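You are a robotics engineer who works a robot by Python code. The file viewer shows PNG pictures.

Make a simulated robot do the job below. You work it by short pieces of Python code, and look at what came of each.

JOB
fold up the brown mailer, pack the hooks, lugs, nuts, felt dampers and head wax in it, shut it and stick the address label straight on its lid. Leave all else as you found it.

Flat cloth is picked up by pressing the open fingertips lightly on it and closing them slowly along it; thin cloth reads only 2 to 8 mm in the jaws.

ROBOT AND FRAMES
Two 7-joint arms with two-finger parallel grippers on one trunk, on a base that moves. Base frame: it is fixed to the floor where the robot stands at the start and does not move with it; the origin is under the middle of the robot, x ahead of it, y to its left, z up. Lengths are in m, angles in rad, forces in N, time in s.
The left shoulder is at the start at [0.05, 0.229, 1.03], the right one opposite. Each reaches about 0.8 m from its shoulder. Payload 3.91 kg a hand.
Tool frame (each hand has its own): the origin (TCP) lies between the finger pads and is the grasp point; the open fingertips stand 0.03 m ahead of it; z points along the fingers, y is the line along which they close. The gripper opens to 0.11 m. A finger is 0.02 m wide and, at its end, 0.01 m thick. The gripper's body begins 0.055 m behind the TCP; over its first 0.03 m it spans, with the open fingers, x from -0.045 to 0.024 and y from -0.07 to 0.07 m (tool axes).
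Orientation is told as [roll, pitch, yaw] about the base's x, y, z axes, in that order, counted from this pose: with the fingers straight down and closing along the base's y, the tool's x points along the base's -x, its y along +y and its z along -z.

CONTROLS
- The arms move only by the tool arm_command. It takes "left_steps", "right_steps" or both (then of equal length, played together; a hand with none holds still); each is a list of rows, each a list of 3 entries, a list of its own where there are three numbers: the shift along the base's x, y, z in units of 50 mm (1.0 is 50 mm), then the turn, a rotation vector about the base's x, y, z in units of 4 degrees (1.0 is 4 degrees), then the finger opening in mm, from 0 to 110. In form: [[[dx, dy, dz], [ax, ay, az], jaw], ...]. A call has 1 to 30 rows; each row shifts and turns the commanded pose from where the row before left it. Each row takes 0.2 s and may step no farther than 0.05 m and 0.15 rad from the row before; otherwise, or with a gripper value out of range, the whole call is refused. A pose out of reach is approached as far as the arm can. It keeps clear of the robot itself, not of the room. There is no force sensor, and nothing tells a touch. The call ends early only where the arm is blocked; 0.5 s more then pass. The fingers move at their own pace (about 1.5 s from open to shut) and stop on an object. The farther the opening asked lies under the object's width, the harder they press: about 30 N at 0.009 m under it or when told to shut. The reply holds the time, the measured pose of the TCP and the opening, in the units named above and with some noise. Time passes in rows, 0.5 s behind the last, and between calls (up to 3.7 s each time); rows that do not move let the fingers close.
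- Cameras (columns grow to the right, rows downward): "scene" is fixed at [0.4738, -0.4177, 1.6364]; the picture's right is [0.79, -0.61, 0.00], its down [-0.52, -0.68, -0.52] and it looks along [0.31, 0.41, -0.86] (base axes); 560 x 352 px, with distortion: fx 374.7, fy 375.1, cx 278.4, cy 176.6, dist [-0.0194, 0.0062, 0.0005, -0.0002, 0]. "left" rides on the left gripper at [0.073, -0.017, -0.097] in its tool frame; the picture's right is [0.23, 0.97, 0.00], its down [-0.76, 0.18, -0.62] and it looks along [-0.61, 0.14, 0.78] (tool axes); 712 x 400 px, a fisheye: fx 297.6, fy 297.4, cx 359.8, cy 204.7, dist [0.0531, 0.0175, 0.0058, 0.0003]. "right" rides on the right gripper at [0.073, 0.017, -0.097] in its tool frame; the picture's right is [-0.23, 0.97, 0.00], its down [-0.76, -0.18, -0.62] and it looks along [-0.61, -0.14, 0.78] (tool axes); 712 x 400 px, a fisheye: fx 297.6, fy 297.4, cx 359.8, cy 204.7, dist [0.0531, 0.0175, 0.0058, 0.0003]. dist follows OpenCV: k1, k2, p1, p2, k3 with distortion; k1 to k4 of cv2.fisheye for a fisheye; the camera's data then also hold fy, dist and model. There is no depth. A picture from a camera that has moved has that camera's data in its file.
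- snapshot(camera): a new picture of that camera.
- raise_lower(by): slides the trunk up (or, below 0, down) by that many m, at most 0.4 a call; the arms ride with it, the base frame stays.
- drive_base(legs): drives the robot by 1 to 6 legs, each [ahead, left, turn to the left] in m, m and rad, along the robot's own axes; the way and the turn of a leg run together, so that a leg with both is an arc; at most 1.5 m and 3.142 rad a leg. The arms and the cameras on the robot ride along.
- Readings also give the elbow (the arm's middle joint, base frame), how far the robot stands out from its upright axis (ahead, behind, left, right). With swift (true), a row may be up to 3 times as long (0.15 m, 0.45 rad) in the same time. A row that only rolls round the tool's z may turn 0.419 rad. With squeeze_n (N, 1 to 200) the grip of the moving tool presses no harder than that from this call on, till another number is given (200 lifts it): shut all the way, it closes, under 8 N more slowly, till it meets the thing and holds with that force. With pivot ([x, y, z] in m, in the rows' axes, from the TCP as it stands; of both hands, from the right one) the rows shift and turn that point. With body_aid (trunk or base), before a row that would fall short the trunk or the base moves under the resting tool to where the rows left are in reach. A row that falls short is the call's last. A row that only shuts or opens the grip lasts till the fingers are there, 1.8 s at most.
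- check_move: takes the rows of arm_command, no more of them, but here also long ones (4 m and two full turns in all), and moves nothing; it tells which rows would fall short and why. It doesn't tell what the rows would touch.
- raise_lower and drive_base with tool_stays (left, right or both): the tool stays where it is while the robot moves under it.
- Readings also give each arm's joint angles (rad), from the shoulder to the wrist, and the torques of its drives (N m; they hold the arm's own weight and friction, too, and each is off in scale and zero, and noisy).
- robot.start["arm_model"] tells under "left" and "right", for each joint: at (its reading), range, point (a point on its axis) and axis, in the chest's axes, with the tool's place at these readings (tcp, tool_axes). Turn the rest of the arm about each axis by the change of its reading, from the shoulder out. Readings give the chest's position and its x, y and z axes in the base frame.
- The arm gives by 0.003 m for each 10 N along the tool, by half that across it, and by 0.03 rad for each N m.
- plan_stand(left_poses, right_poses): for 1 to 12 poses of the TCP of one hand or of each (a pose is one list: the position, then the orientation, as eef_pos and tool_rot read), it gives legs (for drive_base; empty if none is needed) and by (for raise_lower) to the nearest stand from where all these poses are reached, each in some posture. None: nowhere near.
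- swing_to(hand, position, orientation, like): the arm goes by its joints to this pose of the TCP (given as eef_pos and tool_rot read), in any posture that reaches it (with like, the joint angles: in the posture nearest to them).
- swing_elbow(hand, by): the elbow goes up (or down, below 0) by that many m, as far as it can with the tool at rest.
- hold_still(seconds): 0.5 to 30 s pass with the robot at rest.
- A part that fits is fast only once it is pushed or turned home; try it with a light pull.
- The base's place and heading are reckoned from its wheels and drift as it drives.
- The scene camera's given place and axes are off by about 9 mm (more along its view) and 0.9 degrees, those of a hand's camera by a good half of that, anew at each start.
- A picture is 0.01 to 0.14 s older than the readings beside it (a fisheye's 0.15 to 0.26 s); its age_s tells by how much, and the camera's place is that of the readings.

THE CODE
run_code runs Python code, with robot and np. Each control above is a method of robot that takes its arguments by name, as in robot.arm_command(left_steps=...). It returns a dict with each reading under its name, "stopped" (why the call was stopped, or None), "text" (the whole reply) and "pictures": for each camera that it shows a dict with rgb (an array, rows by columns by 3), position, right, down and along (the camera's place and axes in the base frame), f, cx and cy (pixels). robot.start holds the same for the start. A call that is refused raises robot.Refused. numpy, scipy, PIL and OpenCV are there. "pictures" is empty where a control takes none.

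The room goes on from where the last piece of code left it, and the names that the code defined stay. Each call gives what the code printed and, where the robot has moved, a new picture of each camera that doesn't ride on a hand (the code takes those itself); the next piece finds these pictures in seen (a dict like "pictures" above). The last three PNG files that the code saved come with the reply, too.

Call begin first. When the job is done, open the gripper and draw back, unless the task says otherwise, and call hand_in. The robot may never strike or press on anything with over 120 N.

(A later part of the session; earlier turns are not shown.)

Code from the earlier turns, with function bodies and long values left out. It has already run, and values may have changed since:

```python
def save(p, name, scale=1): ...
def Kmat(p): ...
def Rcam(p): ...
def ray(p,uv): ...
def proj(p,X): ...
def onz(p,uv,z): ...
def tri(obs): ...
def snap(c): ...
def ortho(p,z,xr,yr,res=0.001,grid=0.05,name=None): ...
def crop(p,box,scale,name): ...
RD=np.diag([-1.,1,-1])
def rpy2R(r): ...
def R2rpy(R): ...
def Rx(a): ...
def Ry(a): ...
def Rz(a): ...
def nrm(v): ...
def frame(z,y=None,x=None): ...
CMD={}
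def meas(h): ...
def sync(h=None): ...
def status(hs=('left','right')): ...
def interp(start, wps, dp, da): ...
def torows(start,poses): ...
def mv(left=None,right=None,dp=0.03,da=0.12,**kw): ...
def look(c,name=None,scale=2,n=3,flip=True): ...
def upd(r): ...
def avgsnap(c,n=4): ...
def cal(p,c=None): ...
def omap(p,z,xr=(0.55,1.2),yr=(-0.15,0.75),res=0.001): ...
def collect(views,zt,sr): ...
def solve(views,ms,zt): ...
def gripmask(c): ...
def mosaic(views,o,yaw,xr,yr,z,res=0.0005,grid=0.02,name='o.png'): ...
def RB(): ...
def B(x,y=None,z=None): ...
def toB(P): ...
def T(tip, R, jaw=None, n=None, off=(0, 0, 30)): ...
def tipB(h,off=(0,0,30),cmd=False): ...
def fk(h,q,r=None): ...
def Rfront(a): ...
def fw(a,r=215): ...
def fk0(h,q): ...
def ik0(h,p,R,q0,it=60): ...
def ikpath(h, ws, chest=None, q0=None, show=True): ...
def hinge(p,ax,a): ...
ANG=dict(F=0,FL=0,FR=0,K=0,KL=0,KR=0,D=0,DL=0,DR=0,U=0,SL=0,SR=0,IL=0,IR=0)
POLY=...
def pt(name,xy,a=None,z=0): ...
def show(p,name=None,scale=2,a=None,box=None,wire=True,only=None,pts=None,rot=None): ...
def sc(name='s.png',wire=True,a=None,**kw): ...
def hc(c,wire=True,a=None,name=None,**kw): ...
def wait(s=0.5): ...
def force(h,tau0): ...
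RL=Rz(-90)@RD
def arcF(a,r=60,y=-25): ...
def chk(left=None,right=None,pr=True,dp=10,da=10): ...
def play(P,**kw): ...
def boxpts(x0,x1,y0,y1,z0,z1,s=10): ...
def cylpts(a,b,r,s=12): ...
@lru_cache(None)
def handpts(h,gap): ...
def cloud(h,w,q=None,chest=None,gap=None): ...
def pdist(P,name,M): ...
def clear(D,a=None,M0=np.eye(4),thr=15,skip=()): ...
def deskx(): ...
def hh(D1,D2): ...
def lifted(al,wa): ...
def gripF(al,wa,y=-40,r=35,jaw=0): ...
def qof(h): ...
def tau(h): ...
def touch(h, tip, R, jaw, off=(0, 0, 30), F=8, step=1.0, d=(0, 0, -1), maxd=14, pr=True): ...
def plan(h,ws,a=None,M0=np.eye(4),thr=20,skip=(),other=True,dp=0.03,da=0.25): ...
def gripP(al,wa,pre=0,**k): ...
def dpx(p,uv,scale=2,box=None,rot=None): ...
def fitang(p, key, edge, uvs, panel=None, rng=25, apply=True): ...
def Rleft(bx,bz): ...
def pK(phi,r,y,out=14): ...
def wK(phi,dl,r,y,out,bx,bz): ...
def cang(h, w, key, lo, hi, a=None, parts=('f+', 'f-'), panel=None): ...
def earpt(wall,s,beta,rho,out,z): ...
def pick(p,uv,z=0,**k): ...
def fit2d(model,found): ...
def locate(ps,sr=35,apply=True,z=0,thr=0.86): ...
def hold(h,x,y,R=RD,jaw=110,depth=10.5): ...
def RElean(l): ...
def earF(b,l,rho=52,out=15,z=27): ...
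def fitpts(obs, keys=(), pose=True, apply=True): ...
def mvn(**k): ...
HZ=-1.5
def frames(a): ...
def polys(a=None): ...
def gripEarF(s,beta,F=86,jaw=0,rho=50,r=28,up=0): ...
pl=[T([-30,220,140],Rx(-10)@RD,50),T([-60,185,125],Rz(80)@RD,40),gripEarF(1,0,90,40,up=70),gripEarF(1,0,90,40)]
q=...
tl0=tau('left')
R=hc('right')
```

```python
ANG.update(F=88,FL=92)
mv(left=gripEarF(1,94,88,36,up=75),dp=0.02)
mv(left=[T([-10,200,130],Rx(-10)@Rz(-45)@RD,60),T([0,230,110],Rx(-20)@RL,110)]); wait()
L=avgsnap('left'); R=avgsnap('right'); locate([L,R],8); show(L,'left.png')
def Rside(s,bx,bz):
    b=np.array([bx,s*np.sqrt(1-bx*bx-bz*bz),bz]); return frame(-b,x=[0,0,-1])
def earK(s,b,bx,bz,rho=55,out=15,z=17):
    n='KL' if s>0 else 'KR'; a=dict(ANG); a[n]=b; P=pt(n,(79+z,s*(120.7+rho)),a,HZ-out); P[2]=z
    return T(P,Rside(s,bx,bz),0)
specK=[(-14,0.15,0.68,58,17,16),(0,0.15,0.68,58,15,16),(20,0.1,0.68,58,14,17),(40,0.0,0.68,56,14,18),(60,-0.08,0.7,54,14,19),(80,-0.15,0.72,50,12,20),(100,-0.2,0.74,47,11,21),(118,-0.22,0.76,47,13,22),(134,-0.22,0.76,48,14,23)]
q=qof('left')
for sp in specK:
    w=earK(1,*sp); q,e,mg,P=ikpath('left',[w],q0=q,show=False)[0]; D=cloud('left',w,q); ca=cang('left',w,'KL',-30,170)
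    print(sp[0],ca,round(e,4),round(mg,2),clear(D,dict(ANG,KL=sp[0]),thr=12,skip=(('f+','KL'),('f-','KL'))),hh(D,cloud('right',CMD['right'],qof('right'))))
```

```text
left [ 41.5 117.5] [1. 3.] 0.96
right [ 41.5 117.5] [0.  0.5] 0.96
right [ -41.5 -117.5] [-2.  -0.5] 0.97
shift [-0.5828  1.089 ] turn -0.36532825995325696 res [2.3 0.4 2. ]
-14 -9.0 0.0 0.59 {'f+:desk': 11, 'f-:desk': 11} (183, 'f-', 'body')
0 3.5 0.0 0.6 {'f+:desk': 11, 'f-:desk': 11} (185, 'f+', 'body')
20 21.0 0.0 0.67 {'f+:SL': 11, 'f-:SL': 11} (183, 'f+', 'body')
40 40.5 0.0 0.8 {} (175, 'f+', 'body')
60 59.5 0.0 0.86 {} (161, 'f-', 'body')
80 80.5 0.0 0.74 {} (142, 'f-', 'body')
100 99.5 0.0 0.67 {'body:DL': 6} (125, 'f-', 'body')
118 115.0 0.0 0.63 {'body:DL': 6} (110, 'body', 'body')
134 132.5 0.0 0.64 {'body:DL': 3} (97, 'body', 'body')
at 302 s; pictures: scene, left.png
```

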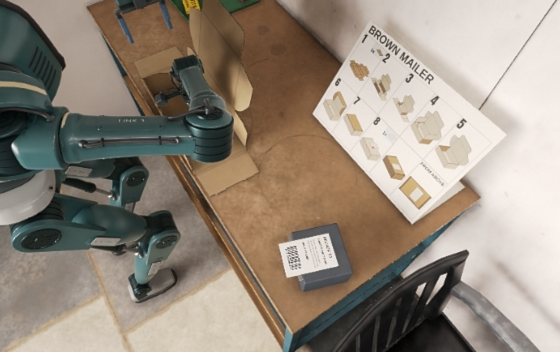

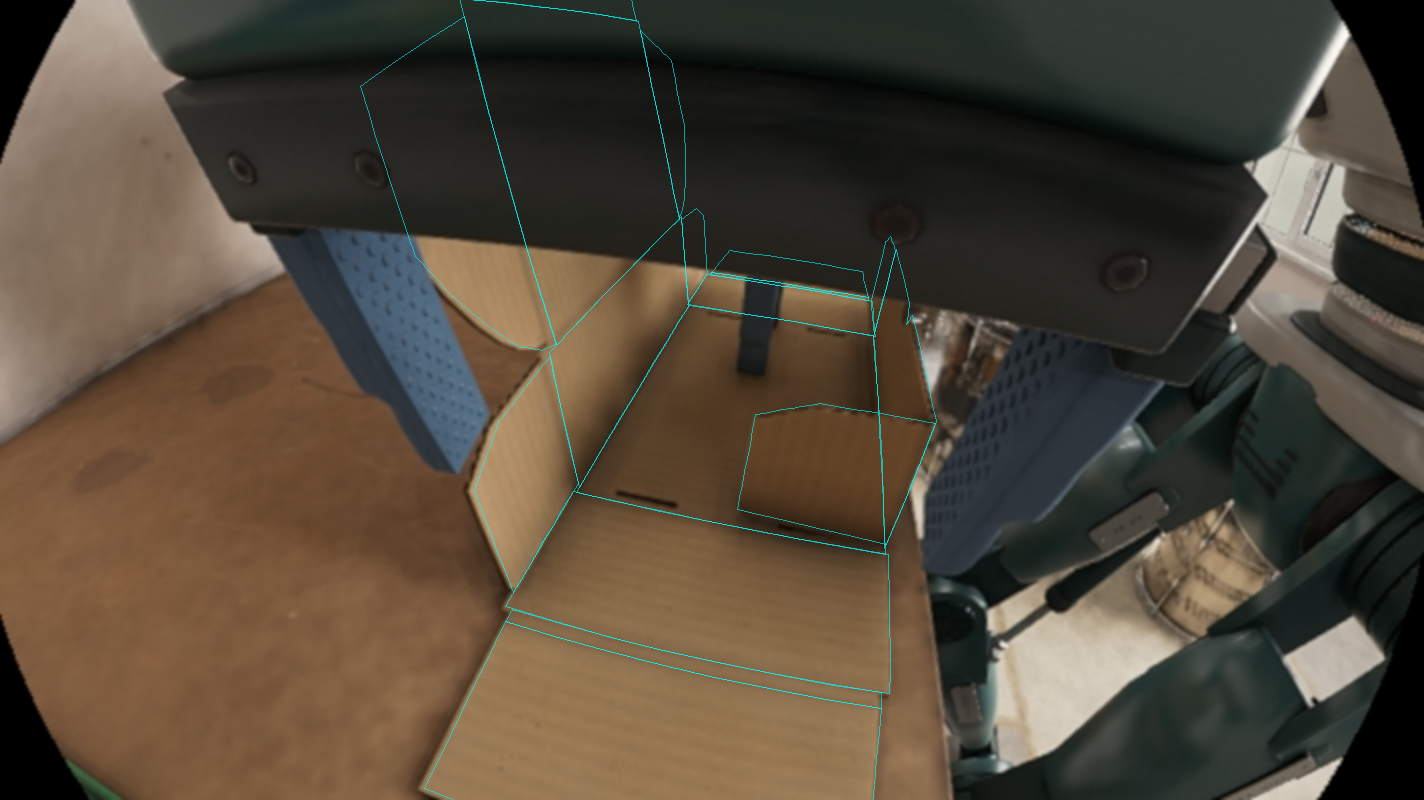

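```python
mv(right=T([10,-70,15],RD,70),dp=0.012)
hold('right',-15,-15,depth=6.5)
specK[-3:]=[(100,-0.26,0.74,47,11,21),(118,-0.3,0.76,47,14,22),(135,-0.3,0.76,48,14,23)]
plK=[T([40,270,110],Rside(1,0,0.75),0),T([125,260,80],Rside(1,0.12,0.68),0),T([122,215,40],Rside(1,0.15,0.68),0)]+[earK(1,*sp) for sp in specK]
if plan('left',plK[:4],thr=8):
    mv(left=plK[:4],dp=0.025); tl0=tau('left')
    for w in plK[4:7]:
        mv(left=w,dp=0.007); lag=np.linalg.norm(meas('left')[0]-CMD['left'][0])*1e3; print(force('left',tl0).round(1),lag.round(1))
        if lag>3.2: break
    ANG['KL']=40; L=hc('left'); R=hc('right')
```

```text
hold [  5.2   6.2 -20.4] [-14.8 -13.9  -1.4]
every row is in reach
[-1.2  5.4  1.5] 3.2
at 309 s; pictures: scene, left.png, right.png
```

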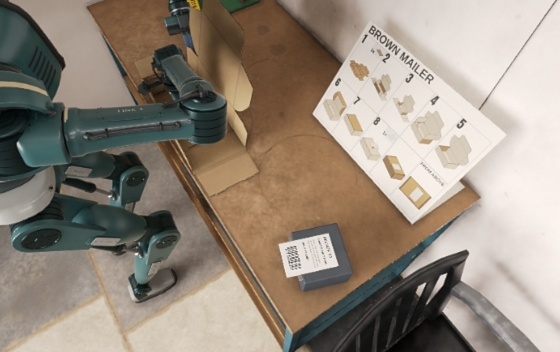

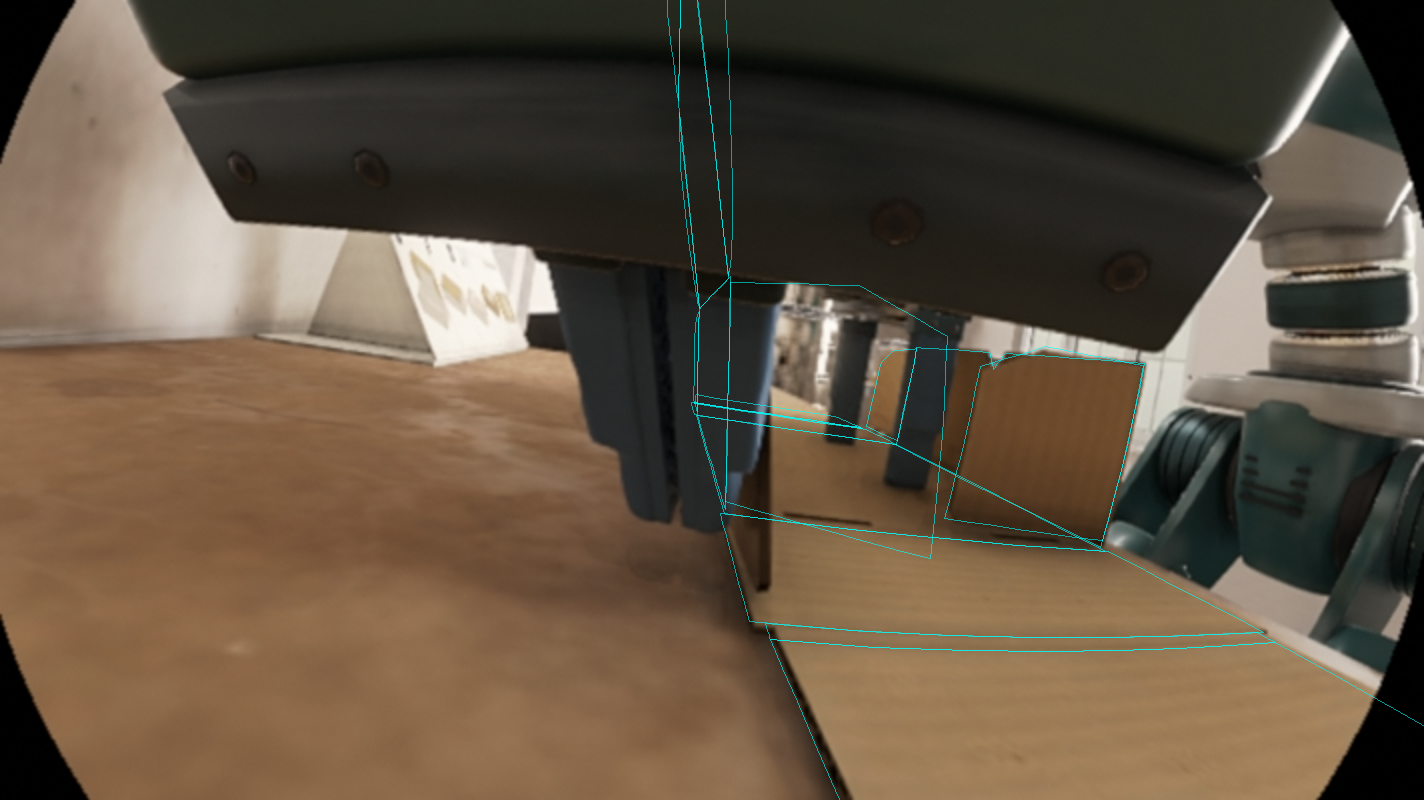

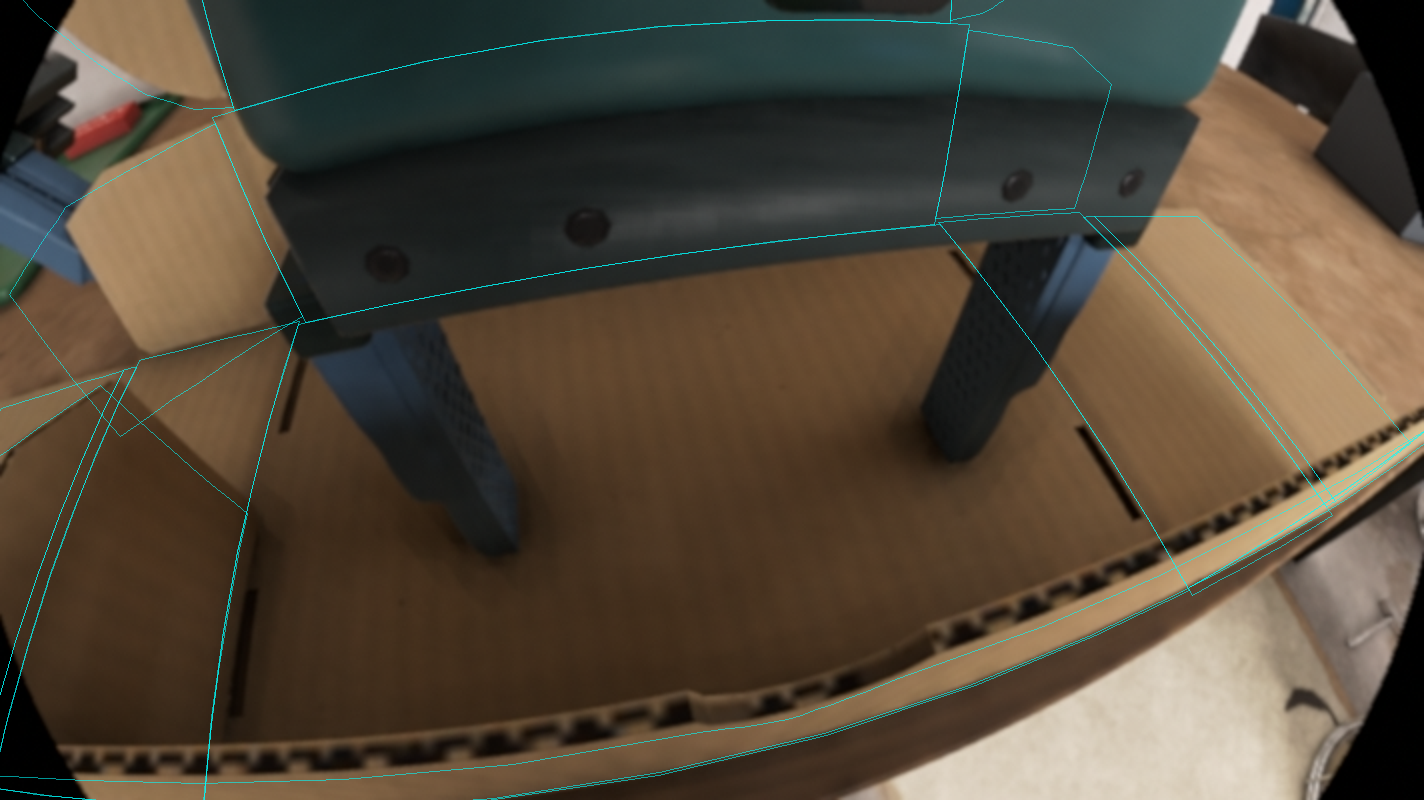

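```python
for w in plK[5:7]:
    mv(left=w,dp=0.007); lag=np.linalg.norm(meas('left')[0]-CMD['left'][0])*1e3; print(force('left',tl0).round(1),lag.round(1))
    if lag>4.5: break
L=hc('left'); R=hc('right'); status(['left'])
```

```text
[-4.2 10.4  3. ] 3.4
[-6.5 11.3  3.8] 3.2
left pos [0.7864 0.4962 0.8054] rpy [  0.7 -47.3 -97.2] gap 0.0 err mm [ 0.9 -0.7  3. ] rerr [-0.2 -0.5  0.3] 
    q [0.798, 0.908, -1.152, 1.492, 1.974, -1.031, -1.414] tau [10.47, 3.94, 5.84, 2.78, 0.79, -0.37, -0.04] elb [0.5561, 0.7883, 1.0145]
t 311.4 stopped None chest [0.3167, 0.3437, 1.1528]
at 311 s; pictures: scene, left.png, right.png
```

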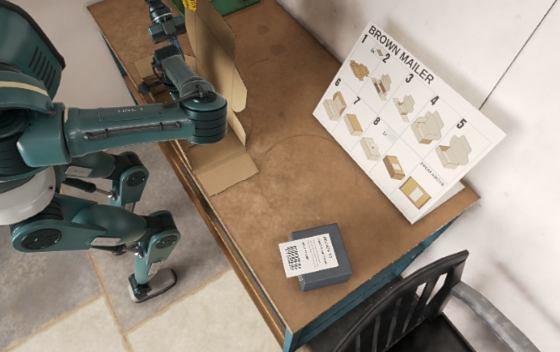

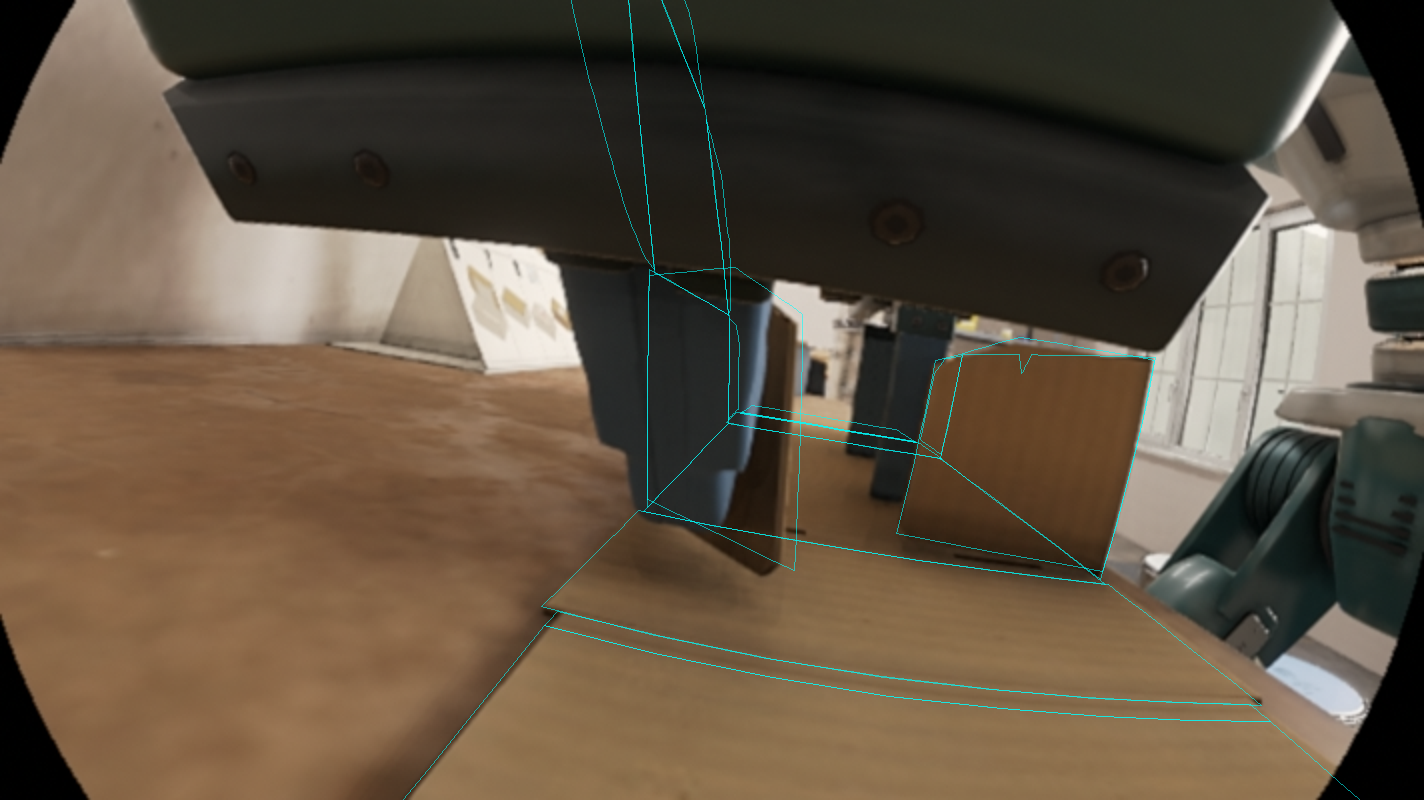

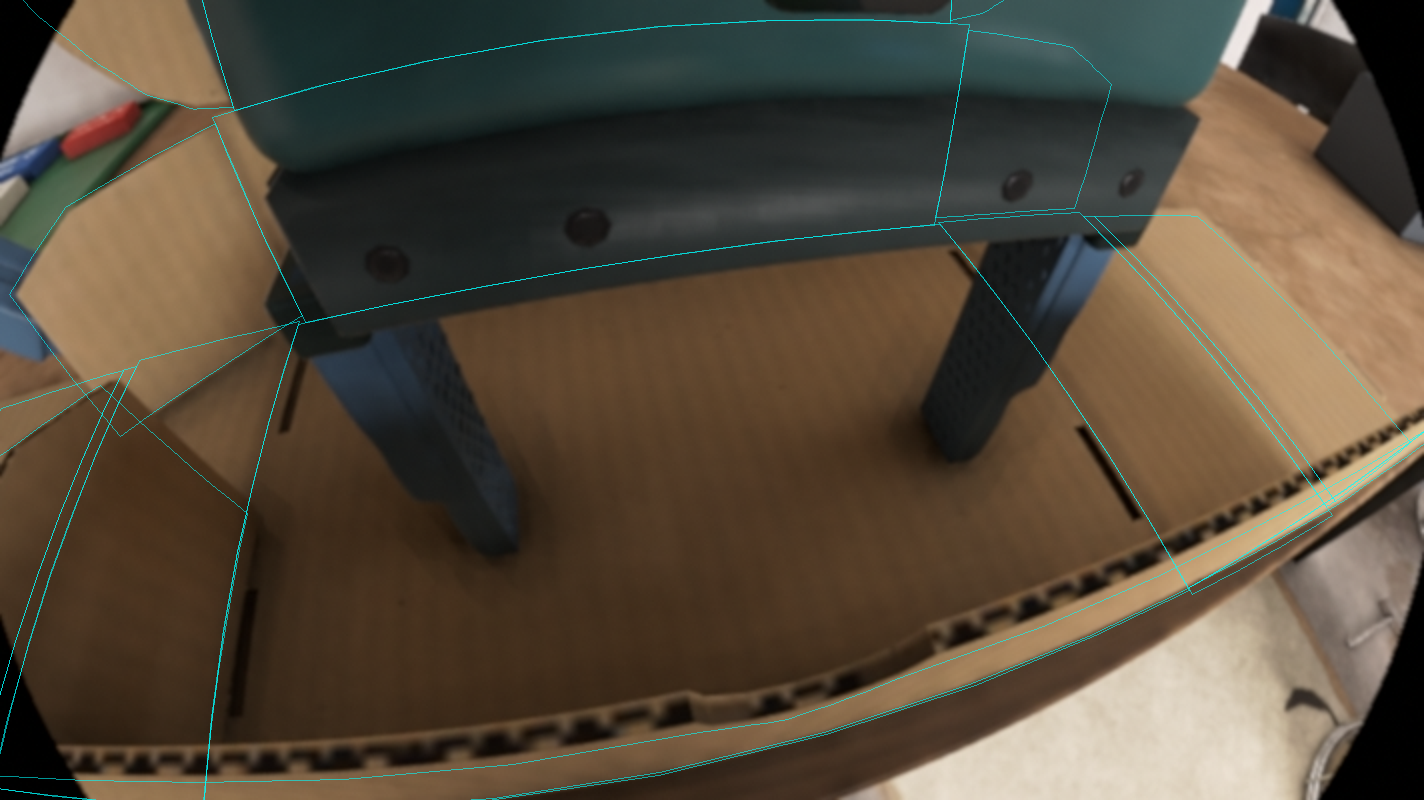

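```python
def guarded(h,ws,dp=0.007,lim=4.5,**k):
    for i,w in enumerate(ws):
        mv(**{h:w},dp=dp,**k); lag=np.linalg.norm(meas(h)[0]-CMD[h][0])*1e3; print('lag %.1f'%lag,end='; ')
        if lag>lim: print('STOP at',i); return False
    print(); return True
ok=guarded('left',plK[7:])
ANG['KL']=133; R=hc('right',name='r1.png')
if ok:
    mv(left=[plK[10],plK[9],plK[8],T([20,200,60],Rside(1,-0.15,0.75),0)],dp=0.015)
    mv(left=T([10,170,115],Rx(-5)@RL,110)); wait()
    ANG['KL']=92; L=hc('left'); R=hc('right')
```

```text
lag 2.7; lag 2.4; lag 1.5; lag 1.3; lag 1.8;
at 322 s; pictures: scene, r1.png, left.png, right.png
```

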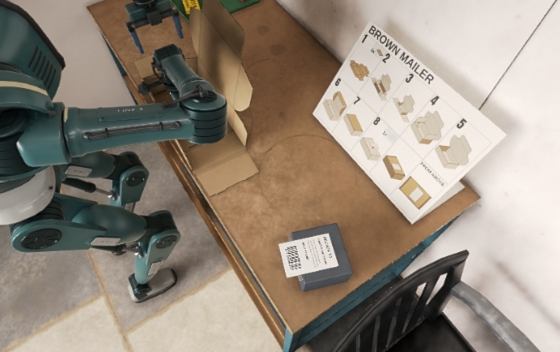

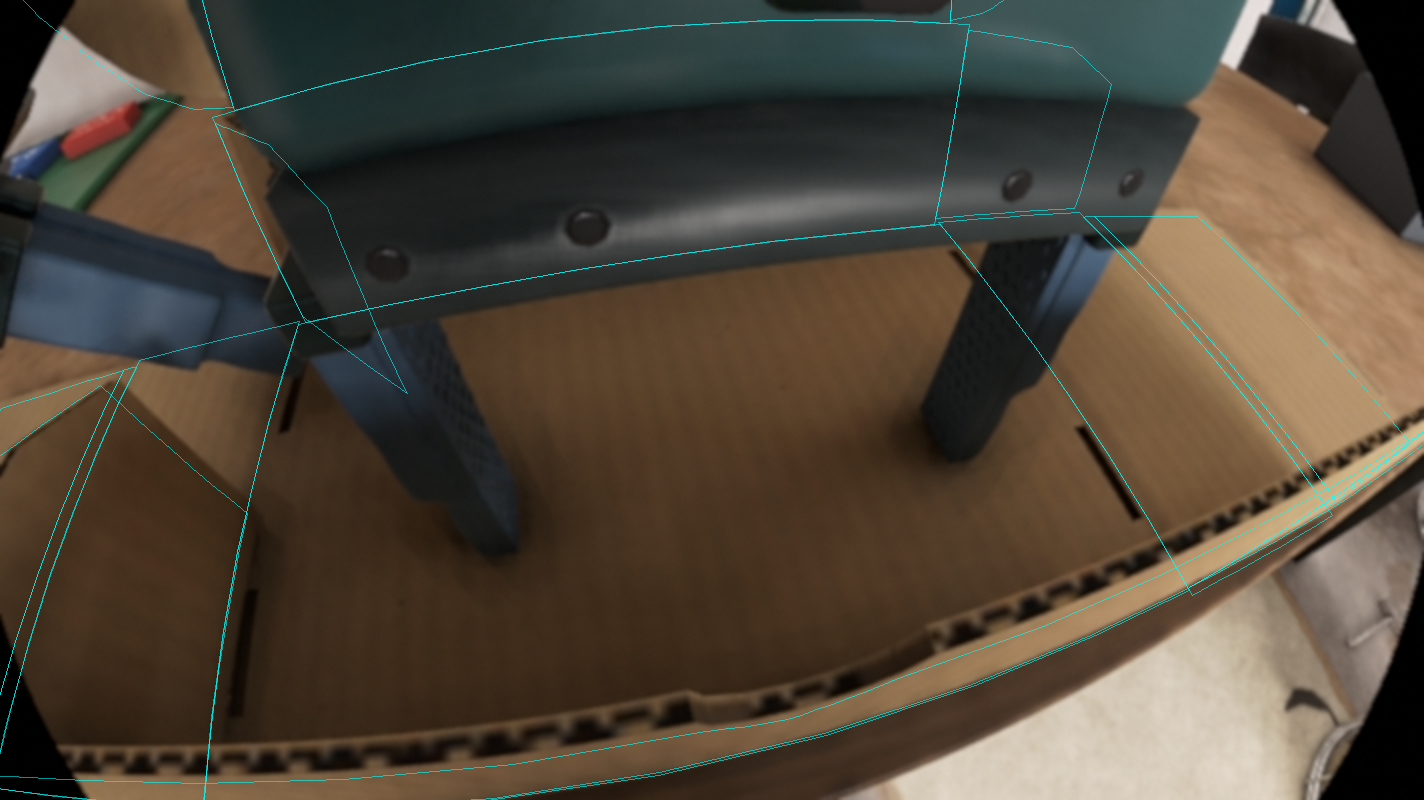

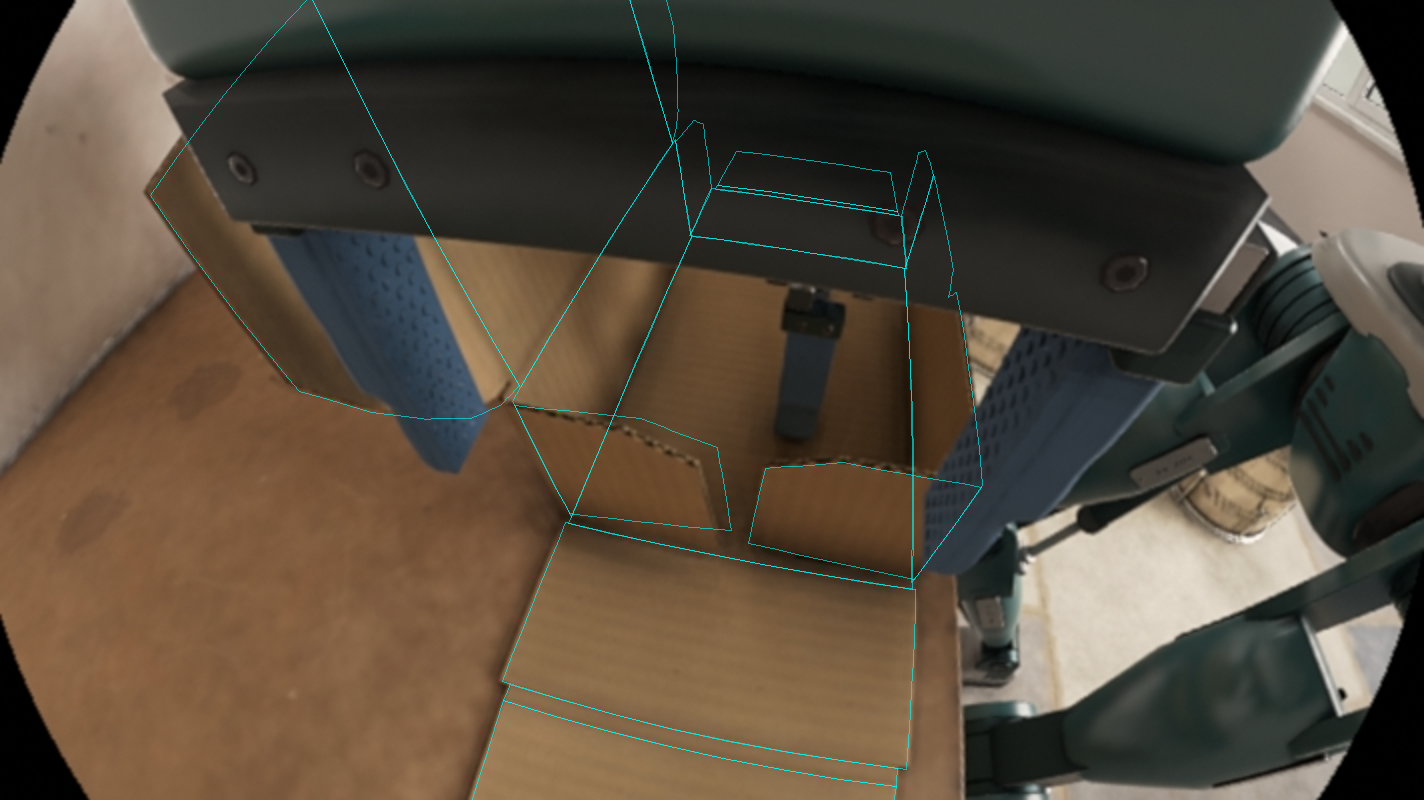

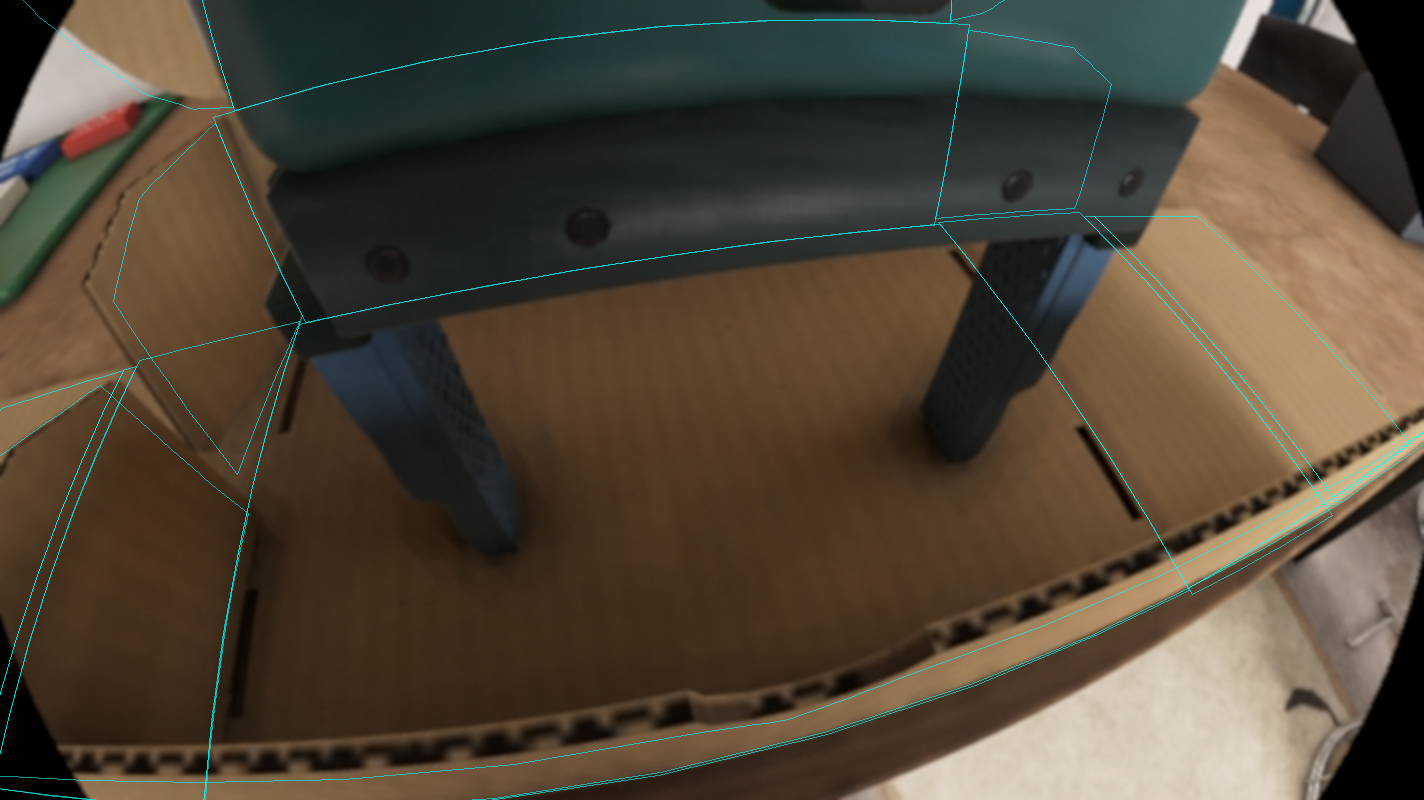

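```python
ANG['KL']=84
fitpts([(L,'KL',(139,196),(699,463)),(L,'KL',(152,170),(622,426)),(L,'KL',(155,120.7),(512,402)),(R,'KL',(139,196),(88,287)),(R,'KL',(152,170),(124,193)),(R,'KL',(82,196),(196,448)),(L,'DL',(281,181.5),(146,190),-1.5)],['K','KL','D'],pose=False)
sp2=[(80,-0.15,0.72,50,16,20),(100,-0.2,0.74,47,11,21),(120,-0.26,0.76,47,14,22),(135,-0.28,0.76,48,14,23),(146,-0.28,0.76,50,15,24)]
pl=[T([20,210,90],Rside(1,-0.1,0.8),0),T([25,175,35],Rside(1,-0.15,0.72),0)]+[earK(1,*sp) for sp in sp2]
print([cang('left',w,'KL',30,175) for w in pl[2:]])
if plan('left',pl,thr=6,skip=(('f+','KL'),('f-','KL'))):
    mv(left=pl[:3],dp=0.02); ok=guarded('left',pl[3:]); wait(0.7)
    mv(left=[pl[5],pl[4],pl[3],pl[2],pl[1],pl[0]],dp=0.015)
    mv(left=T([10,170,115],Rx(-5)@RL,110)); wait()
    ANG['KL']=92; L=hc('left'); R=hc('right')
```

```text
pose [ 0. -0. -0.] {'K': 79.1, 'KL': 83.9, 'D': -2.5} px [ 0.9  0.2  3.4  4.4  2.5 10.   2.1]
[np.float64(76.5), np.float64(99.5), np.float64(115.0), np.float64(133.0), np.float64(144.0)]
11 [43. 88. 24.] ik 0.000 mg 0.61 {'body:FL': 4, 'body:DL': 5} (23, 'body', 'body')
every row is in reach
lag 1.9; lag 2.3; lag 1.7; lag 0.8;
at 335 s; pictures: scene, left.png, right.png
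```

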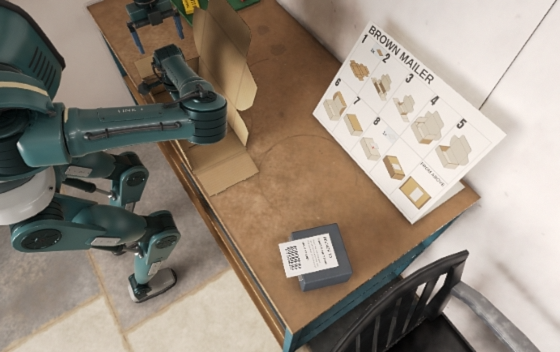

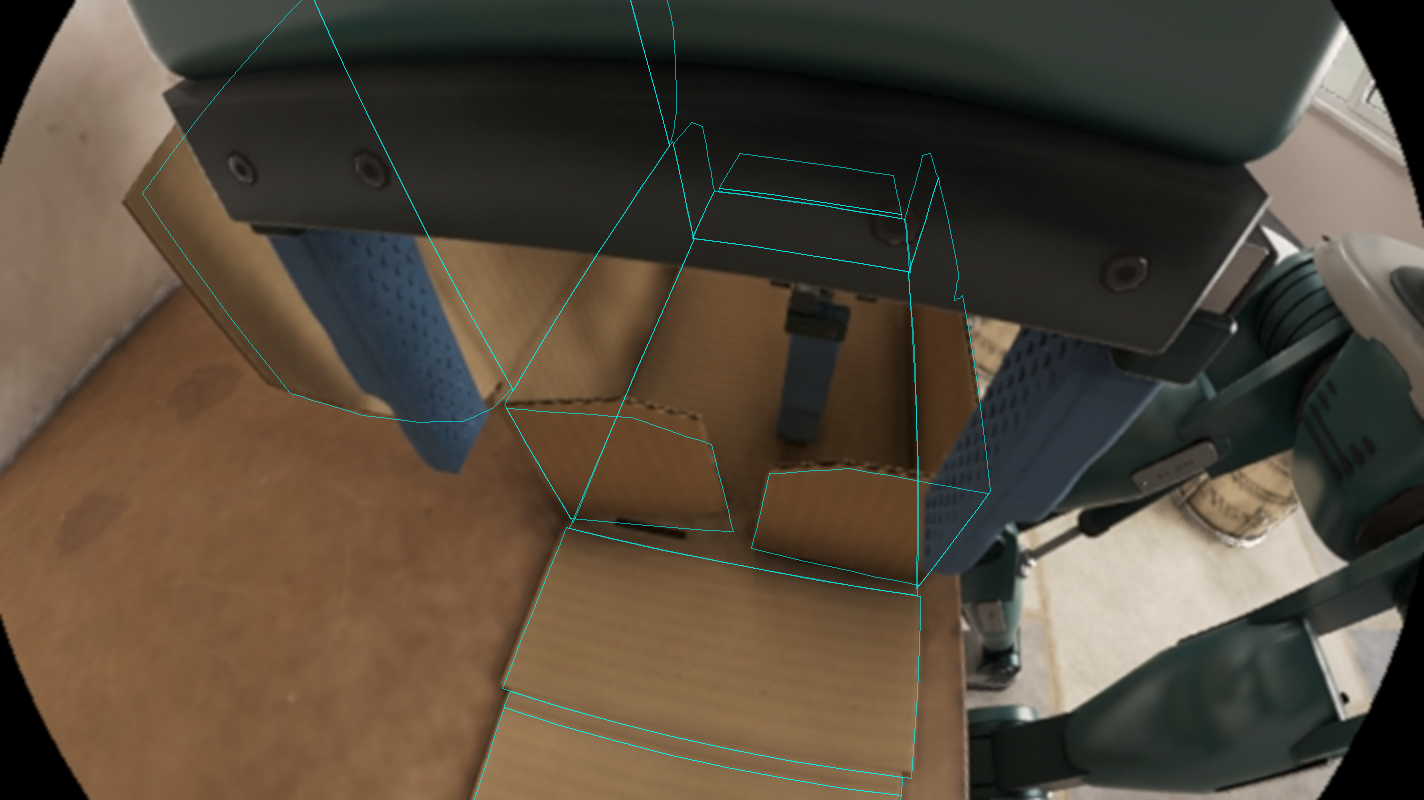

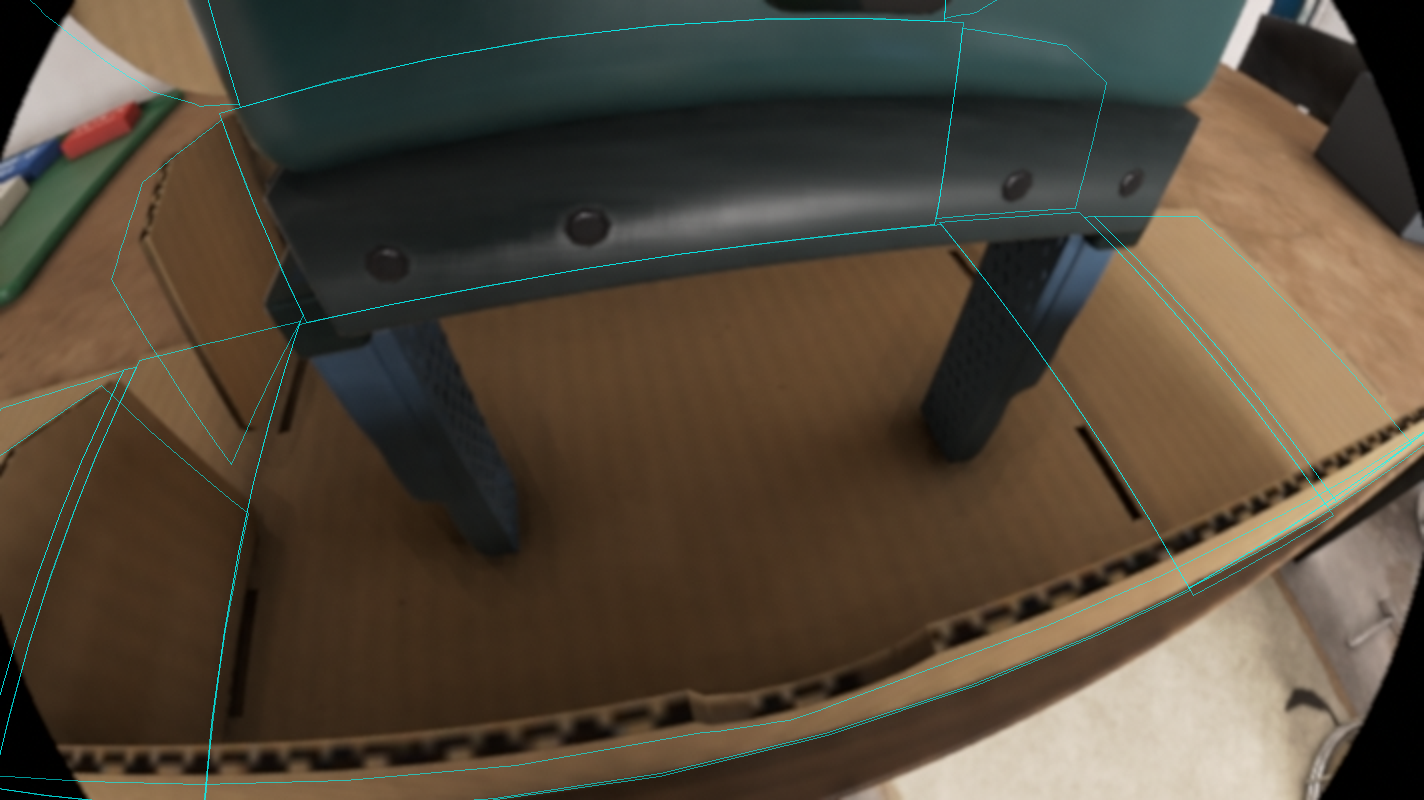

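```python
ANG['KL']=100
fitpts([(L,'KL',(139,196),(701,416)),(L,'KL',(152,170),(628,399)),(R,'KL',(139,196),(146,238)),(R,'KL',(82,196),(246,428)),(L,'DL',(281,181.5),(124,203),-1.5)],['K','KL','D'],pose=False)
ANG['F']=90
mv(right=T([-15,-15,20],RD,110),dp=0.012); mv(right=[T([-15,-15,110],RD,110),T([-30,-180,130],Rz(-40)@RD,60)],dp=0.03)
mv(left=T([-5,45,115],RL,80)); wait()
L=avgsnap('left'); R=avgsnap('right'); locate([L,R],8); show(R,'right.png')
hold('left',-5,45,RL,80,depth=6)
pr=[T([-60,-185,125],Rz(-80)@RD,40),gripEarF(-1,0,90,40,up=70),gripEarF(-1,0,90,40)]
plan('right',pr,thr=8)
q=ikpath('right',pr,q0=qof('right'))[-1][0]
for b in (0,45,90,120,136):
    w=gripEarF(-1,b); q,e,mg,P=ikpath('right',[w],q0=q,show=False)[0]; D=cloud('right',w,q); print(b,q.round(2),round(mg,2),clear(D,dict(ANG,F=86,FR=b),thr=10,skip=(('f+','FR'),('f-','FR'))),hh(D,cloud('left',CMD['left'],qof('left'))))
chk(right=pr+[gripEarF(-1,b) for b in (0,45,90,136)])
```

```text
pose [-0.  0.  0.] {'K': 75.2, 'KL': 98.5, 'D': -1.0} px [1.  4.7 1.7 7.  0.4]
left [  41.5 -117.5] [3. 0.] 0.94
left [ -41.5 -117.5] [ 1.5 -0.5] 0.91
right [  41.5 -117.5] [1.  1.5] 0.96
right [ -41.5 -117.5] [0.5 1. ] 0.94
shift [0.8006 0.4979] turn 0.3410422788588532 res [1.7 0.8 0.9 1.2]
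hold [  1.3  -2.5 -11.1] [-4.5 44.5 -0.1]
every row is in reach
r [ 1.55  0.96 -1.72  2.31 -1.69  1.45 -0.35] err 0.0000 mg 0.20 elb [-131. -475.  382.] wr [ -60. -185.  345.]
r [ 1.45  0.92 -1.73  2.35 -1.81  1.44 -0.08] err 0.0000 mg 0.17 elb [-122. -465.  361.] wr [ -78. -171.  317.]
r [ 1.21  0.89 -1.72  2.25 -2.03  1.39 -0.11] err 0.0000 mg 0.26 elb [-129. -460.  311.] wr [ -78. -171.  247.]
0 [ 1.18  0.9  -1.73  2.3  -2.14  1.39 -0.06] 0.21 {} (70, 'cam', 'wrist')
45 [ 1.25  0.82 -1.74  2.18 -2.06  1.37 -0.89] 0.33 {} (72, 'cam', 'body')
90 [ 1.31  0.69 -1.77  2.09 -2.01  1.36 -1.62] 0.42 {} (51, 'body', 'body')
120 [ 1.36  0.59 -1.83  2.08 -1.99  1.33 -2.06] 0.44 {} (14, 'body', 'body')
136 [ 1.4   0.54 -1.89  2.08 -1.98  1.3  -2.28] 0.43 {} (6, 'body', 'body')
every row is in reach
at 343 s; pictures: scene, right.png
```

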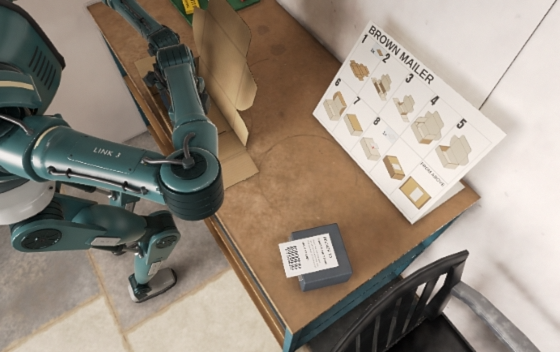

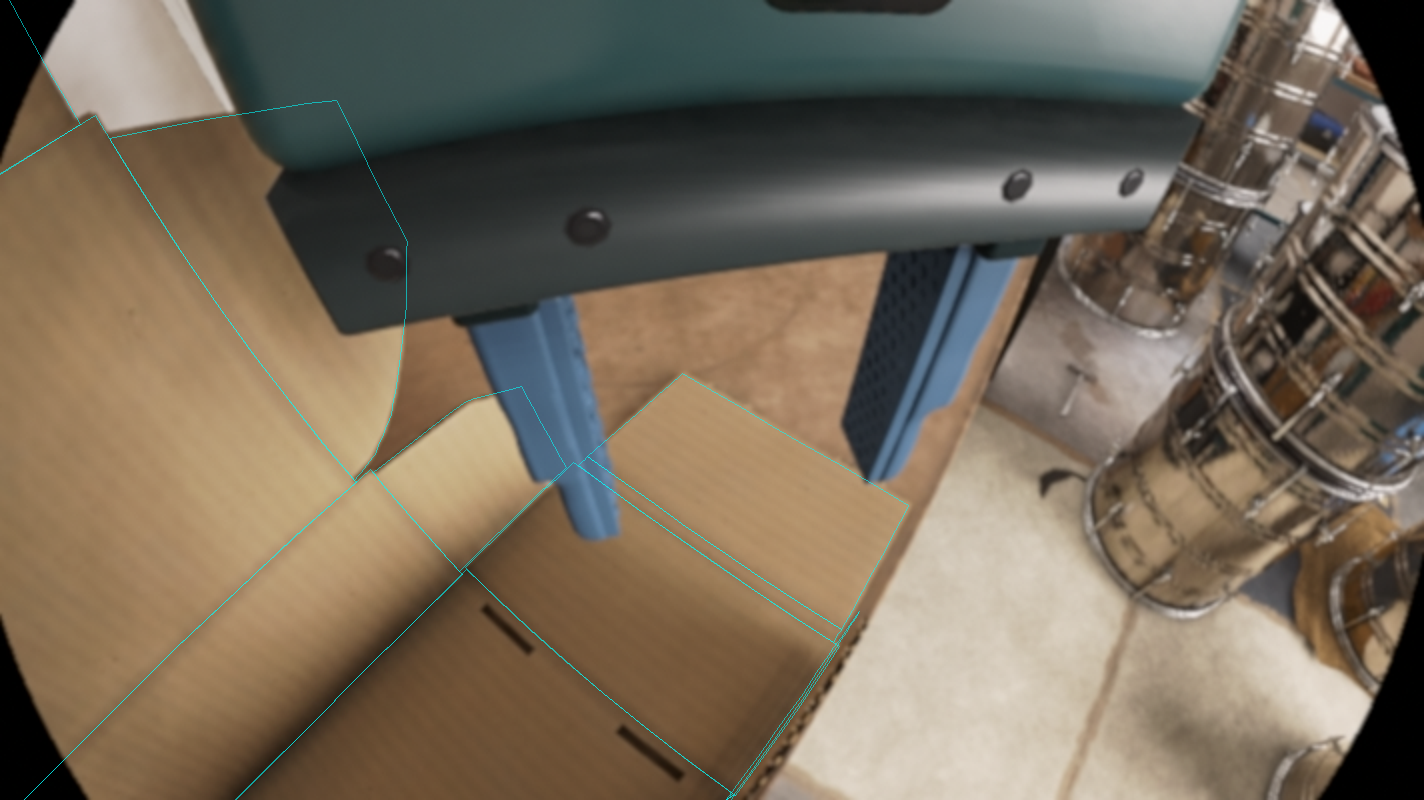

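```python
mv(left=T([-5,45,15],RL,80),dp=0.012); hold('left',-5,64,RL,80,depth=6)
mv(right=pr,dp=0.025)
mv(right=(None,None,0),squeeze_n=20)
mv(right=gripEarF(-1,0,86),da=0.04)
mv(right=[gripEarF(-1,b) for b in (10,20,30,40,50,60)],da=0.1); status(['right'])
if np.linalg.norm(meas('right')[0]-CMD['right'][0])<0.004:
    mv(right=[gripEarF(-1,b) for b in (72,84,96,108,118,127,135)],da=0.11); wait(0.7)
    mv(right=[gripEarF(-1,b,88) for b in (122,108,96)],da=0.11)
    mv(right=(None,None,36)); wait(0.5)
ANG.update(F=89,FR=93); R=hc('right'); L=hc('left')
```

```text
hold [ 0.6 -1.8 -6.8] [-3.9 62.9 -1.4]
right pos [0.6502 0.1718 0.8222] rpy [  2.   -3.4 -36.7] gap 2.5 err mm [-1.5  1.2 -1.7] rerr [ 0.1  0.1 -0.1] 
    q [1.421, 0.735, -1.944, 2.131, -2.004, 1.236, -1.082] tau [6.65, -0.32, 6.62, 1.96, -0.22, -0.17, 0.11] elb [0.57, -0.0998, 1.1181]
t 353.8 stopped None chest [0.3158, 0.3433, 1.1598]
at 361 s; pictures: scene, right.png, left.png
```

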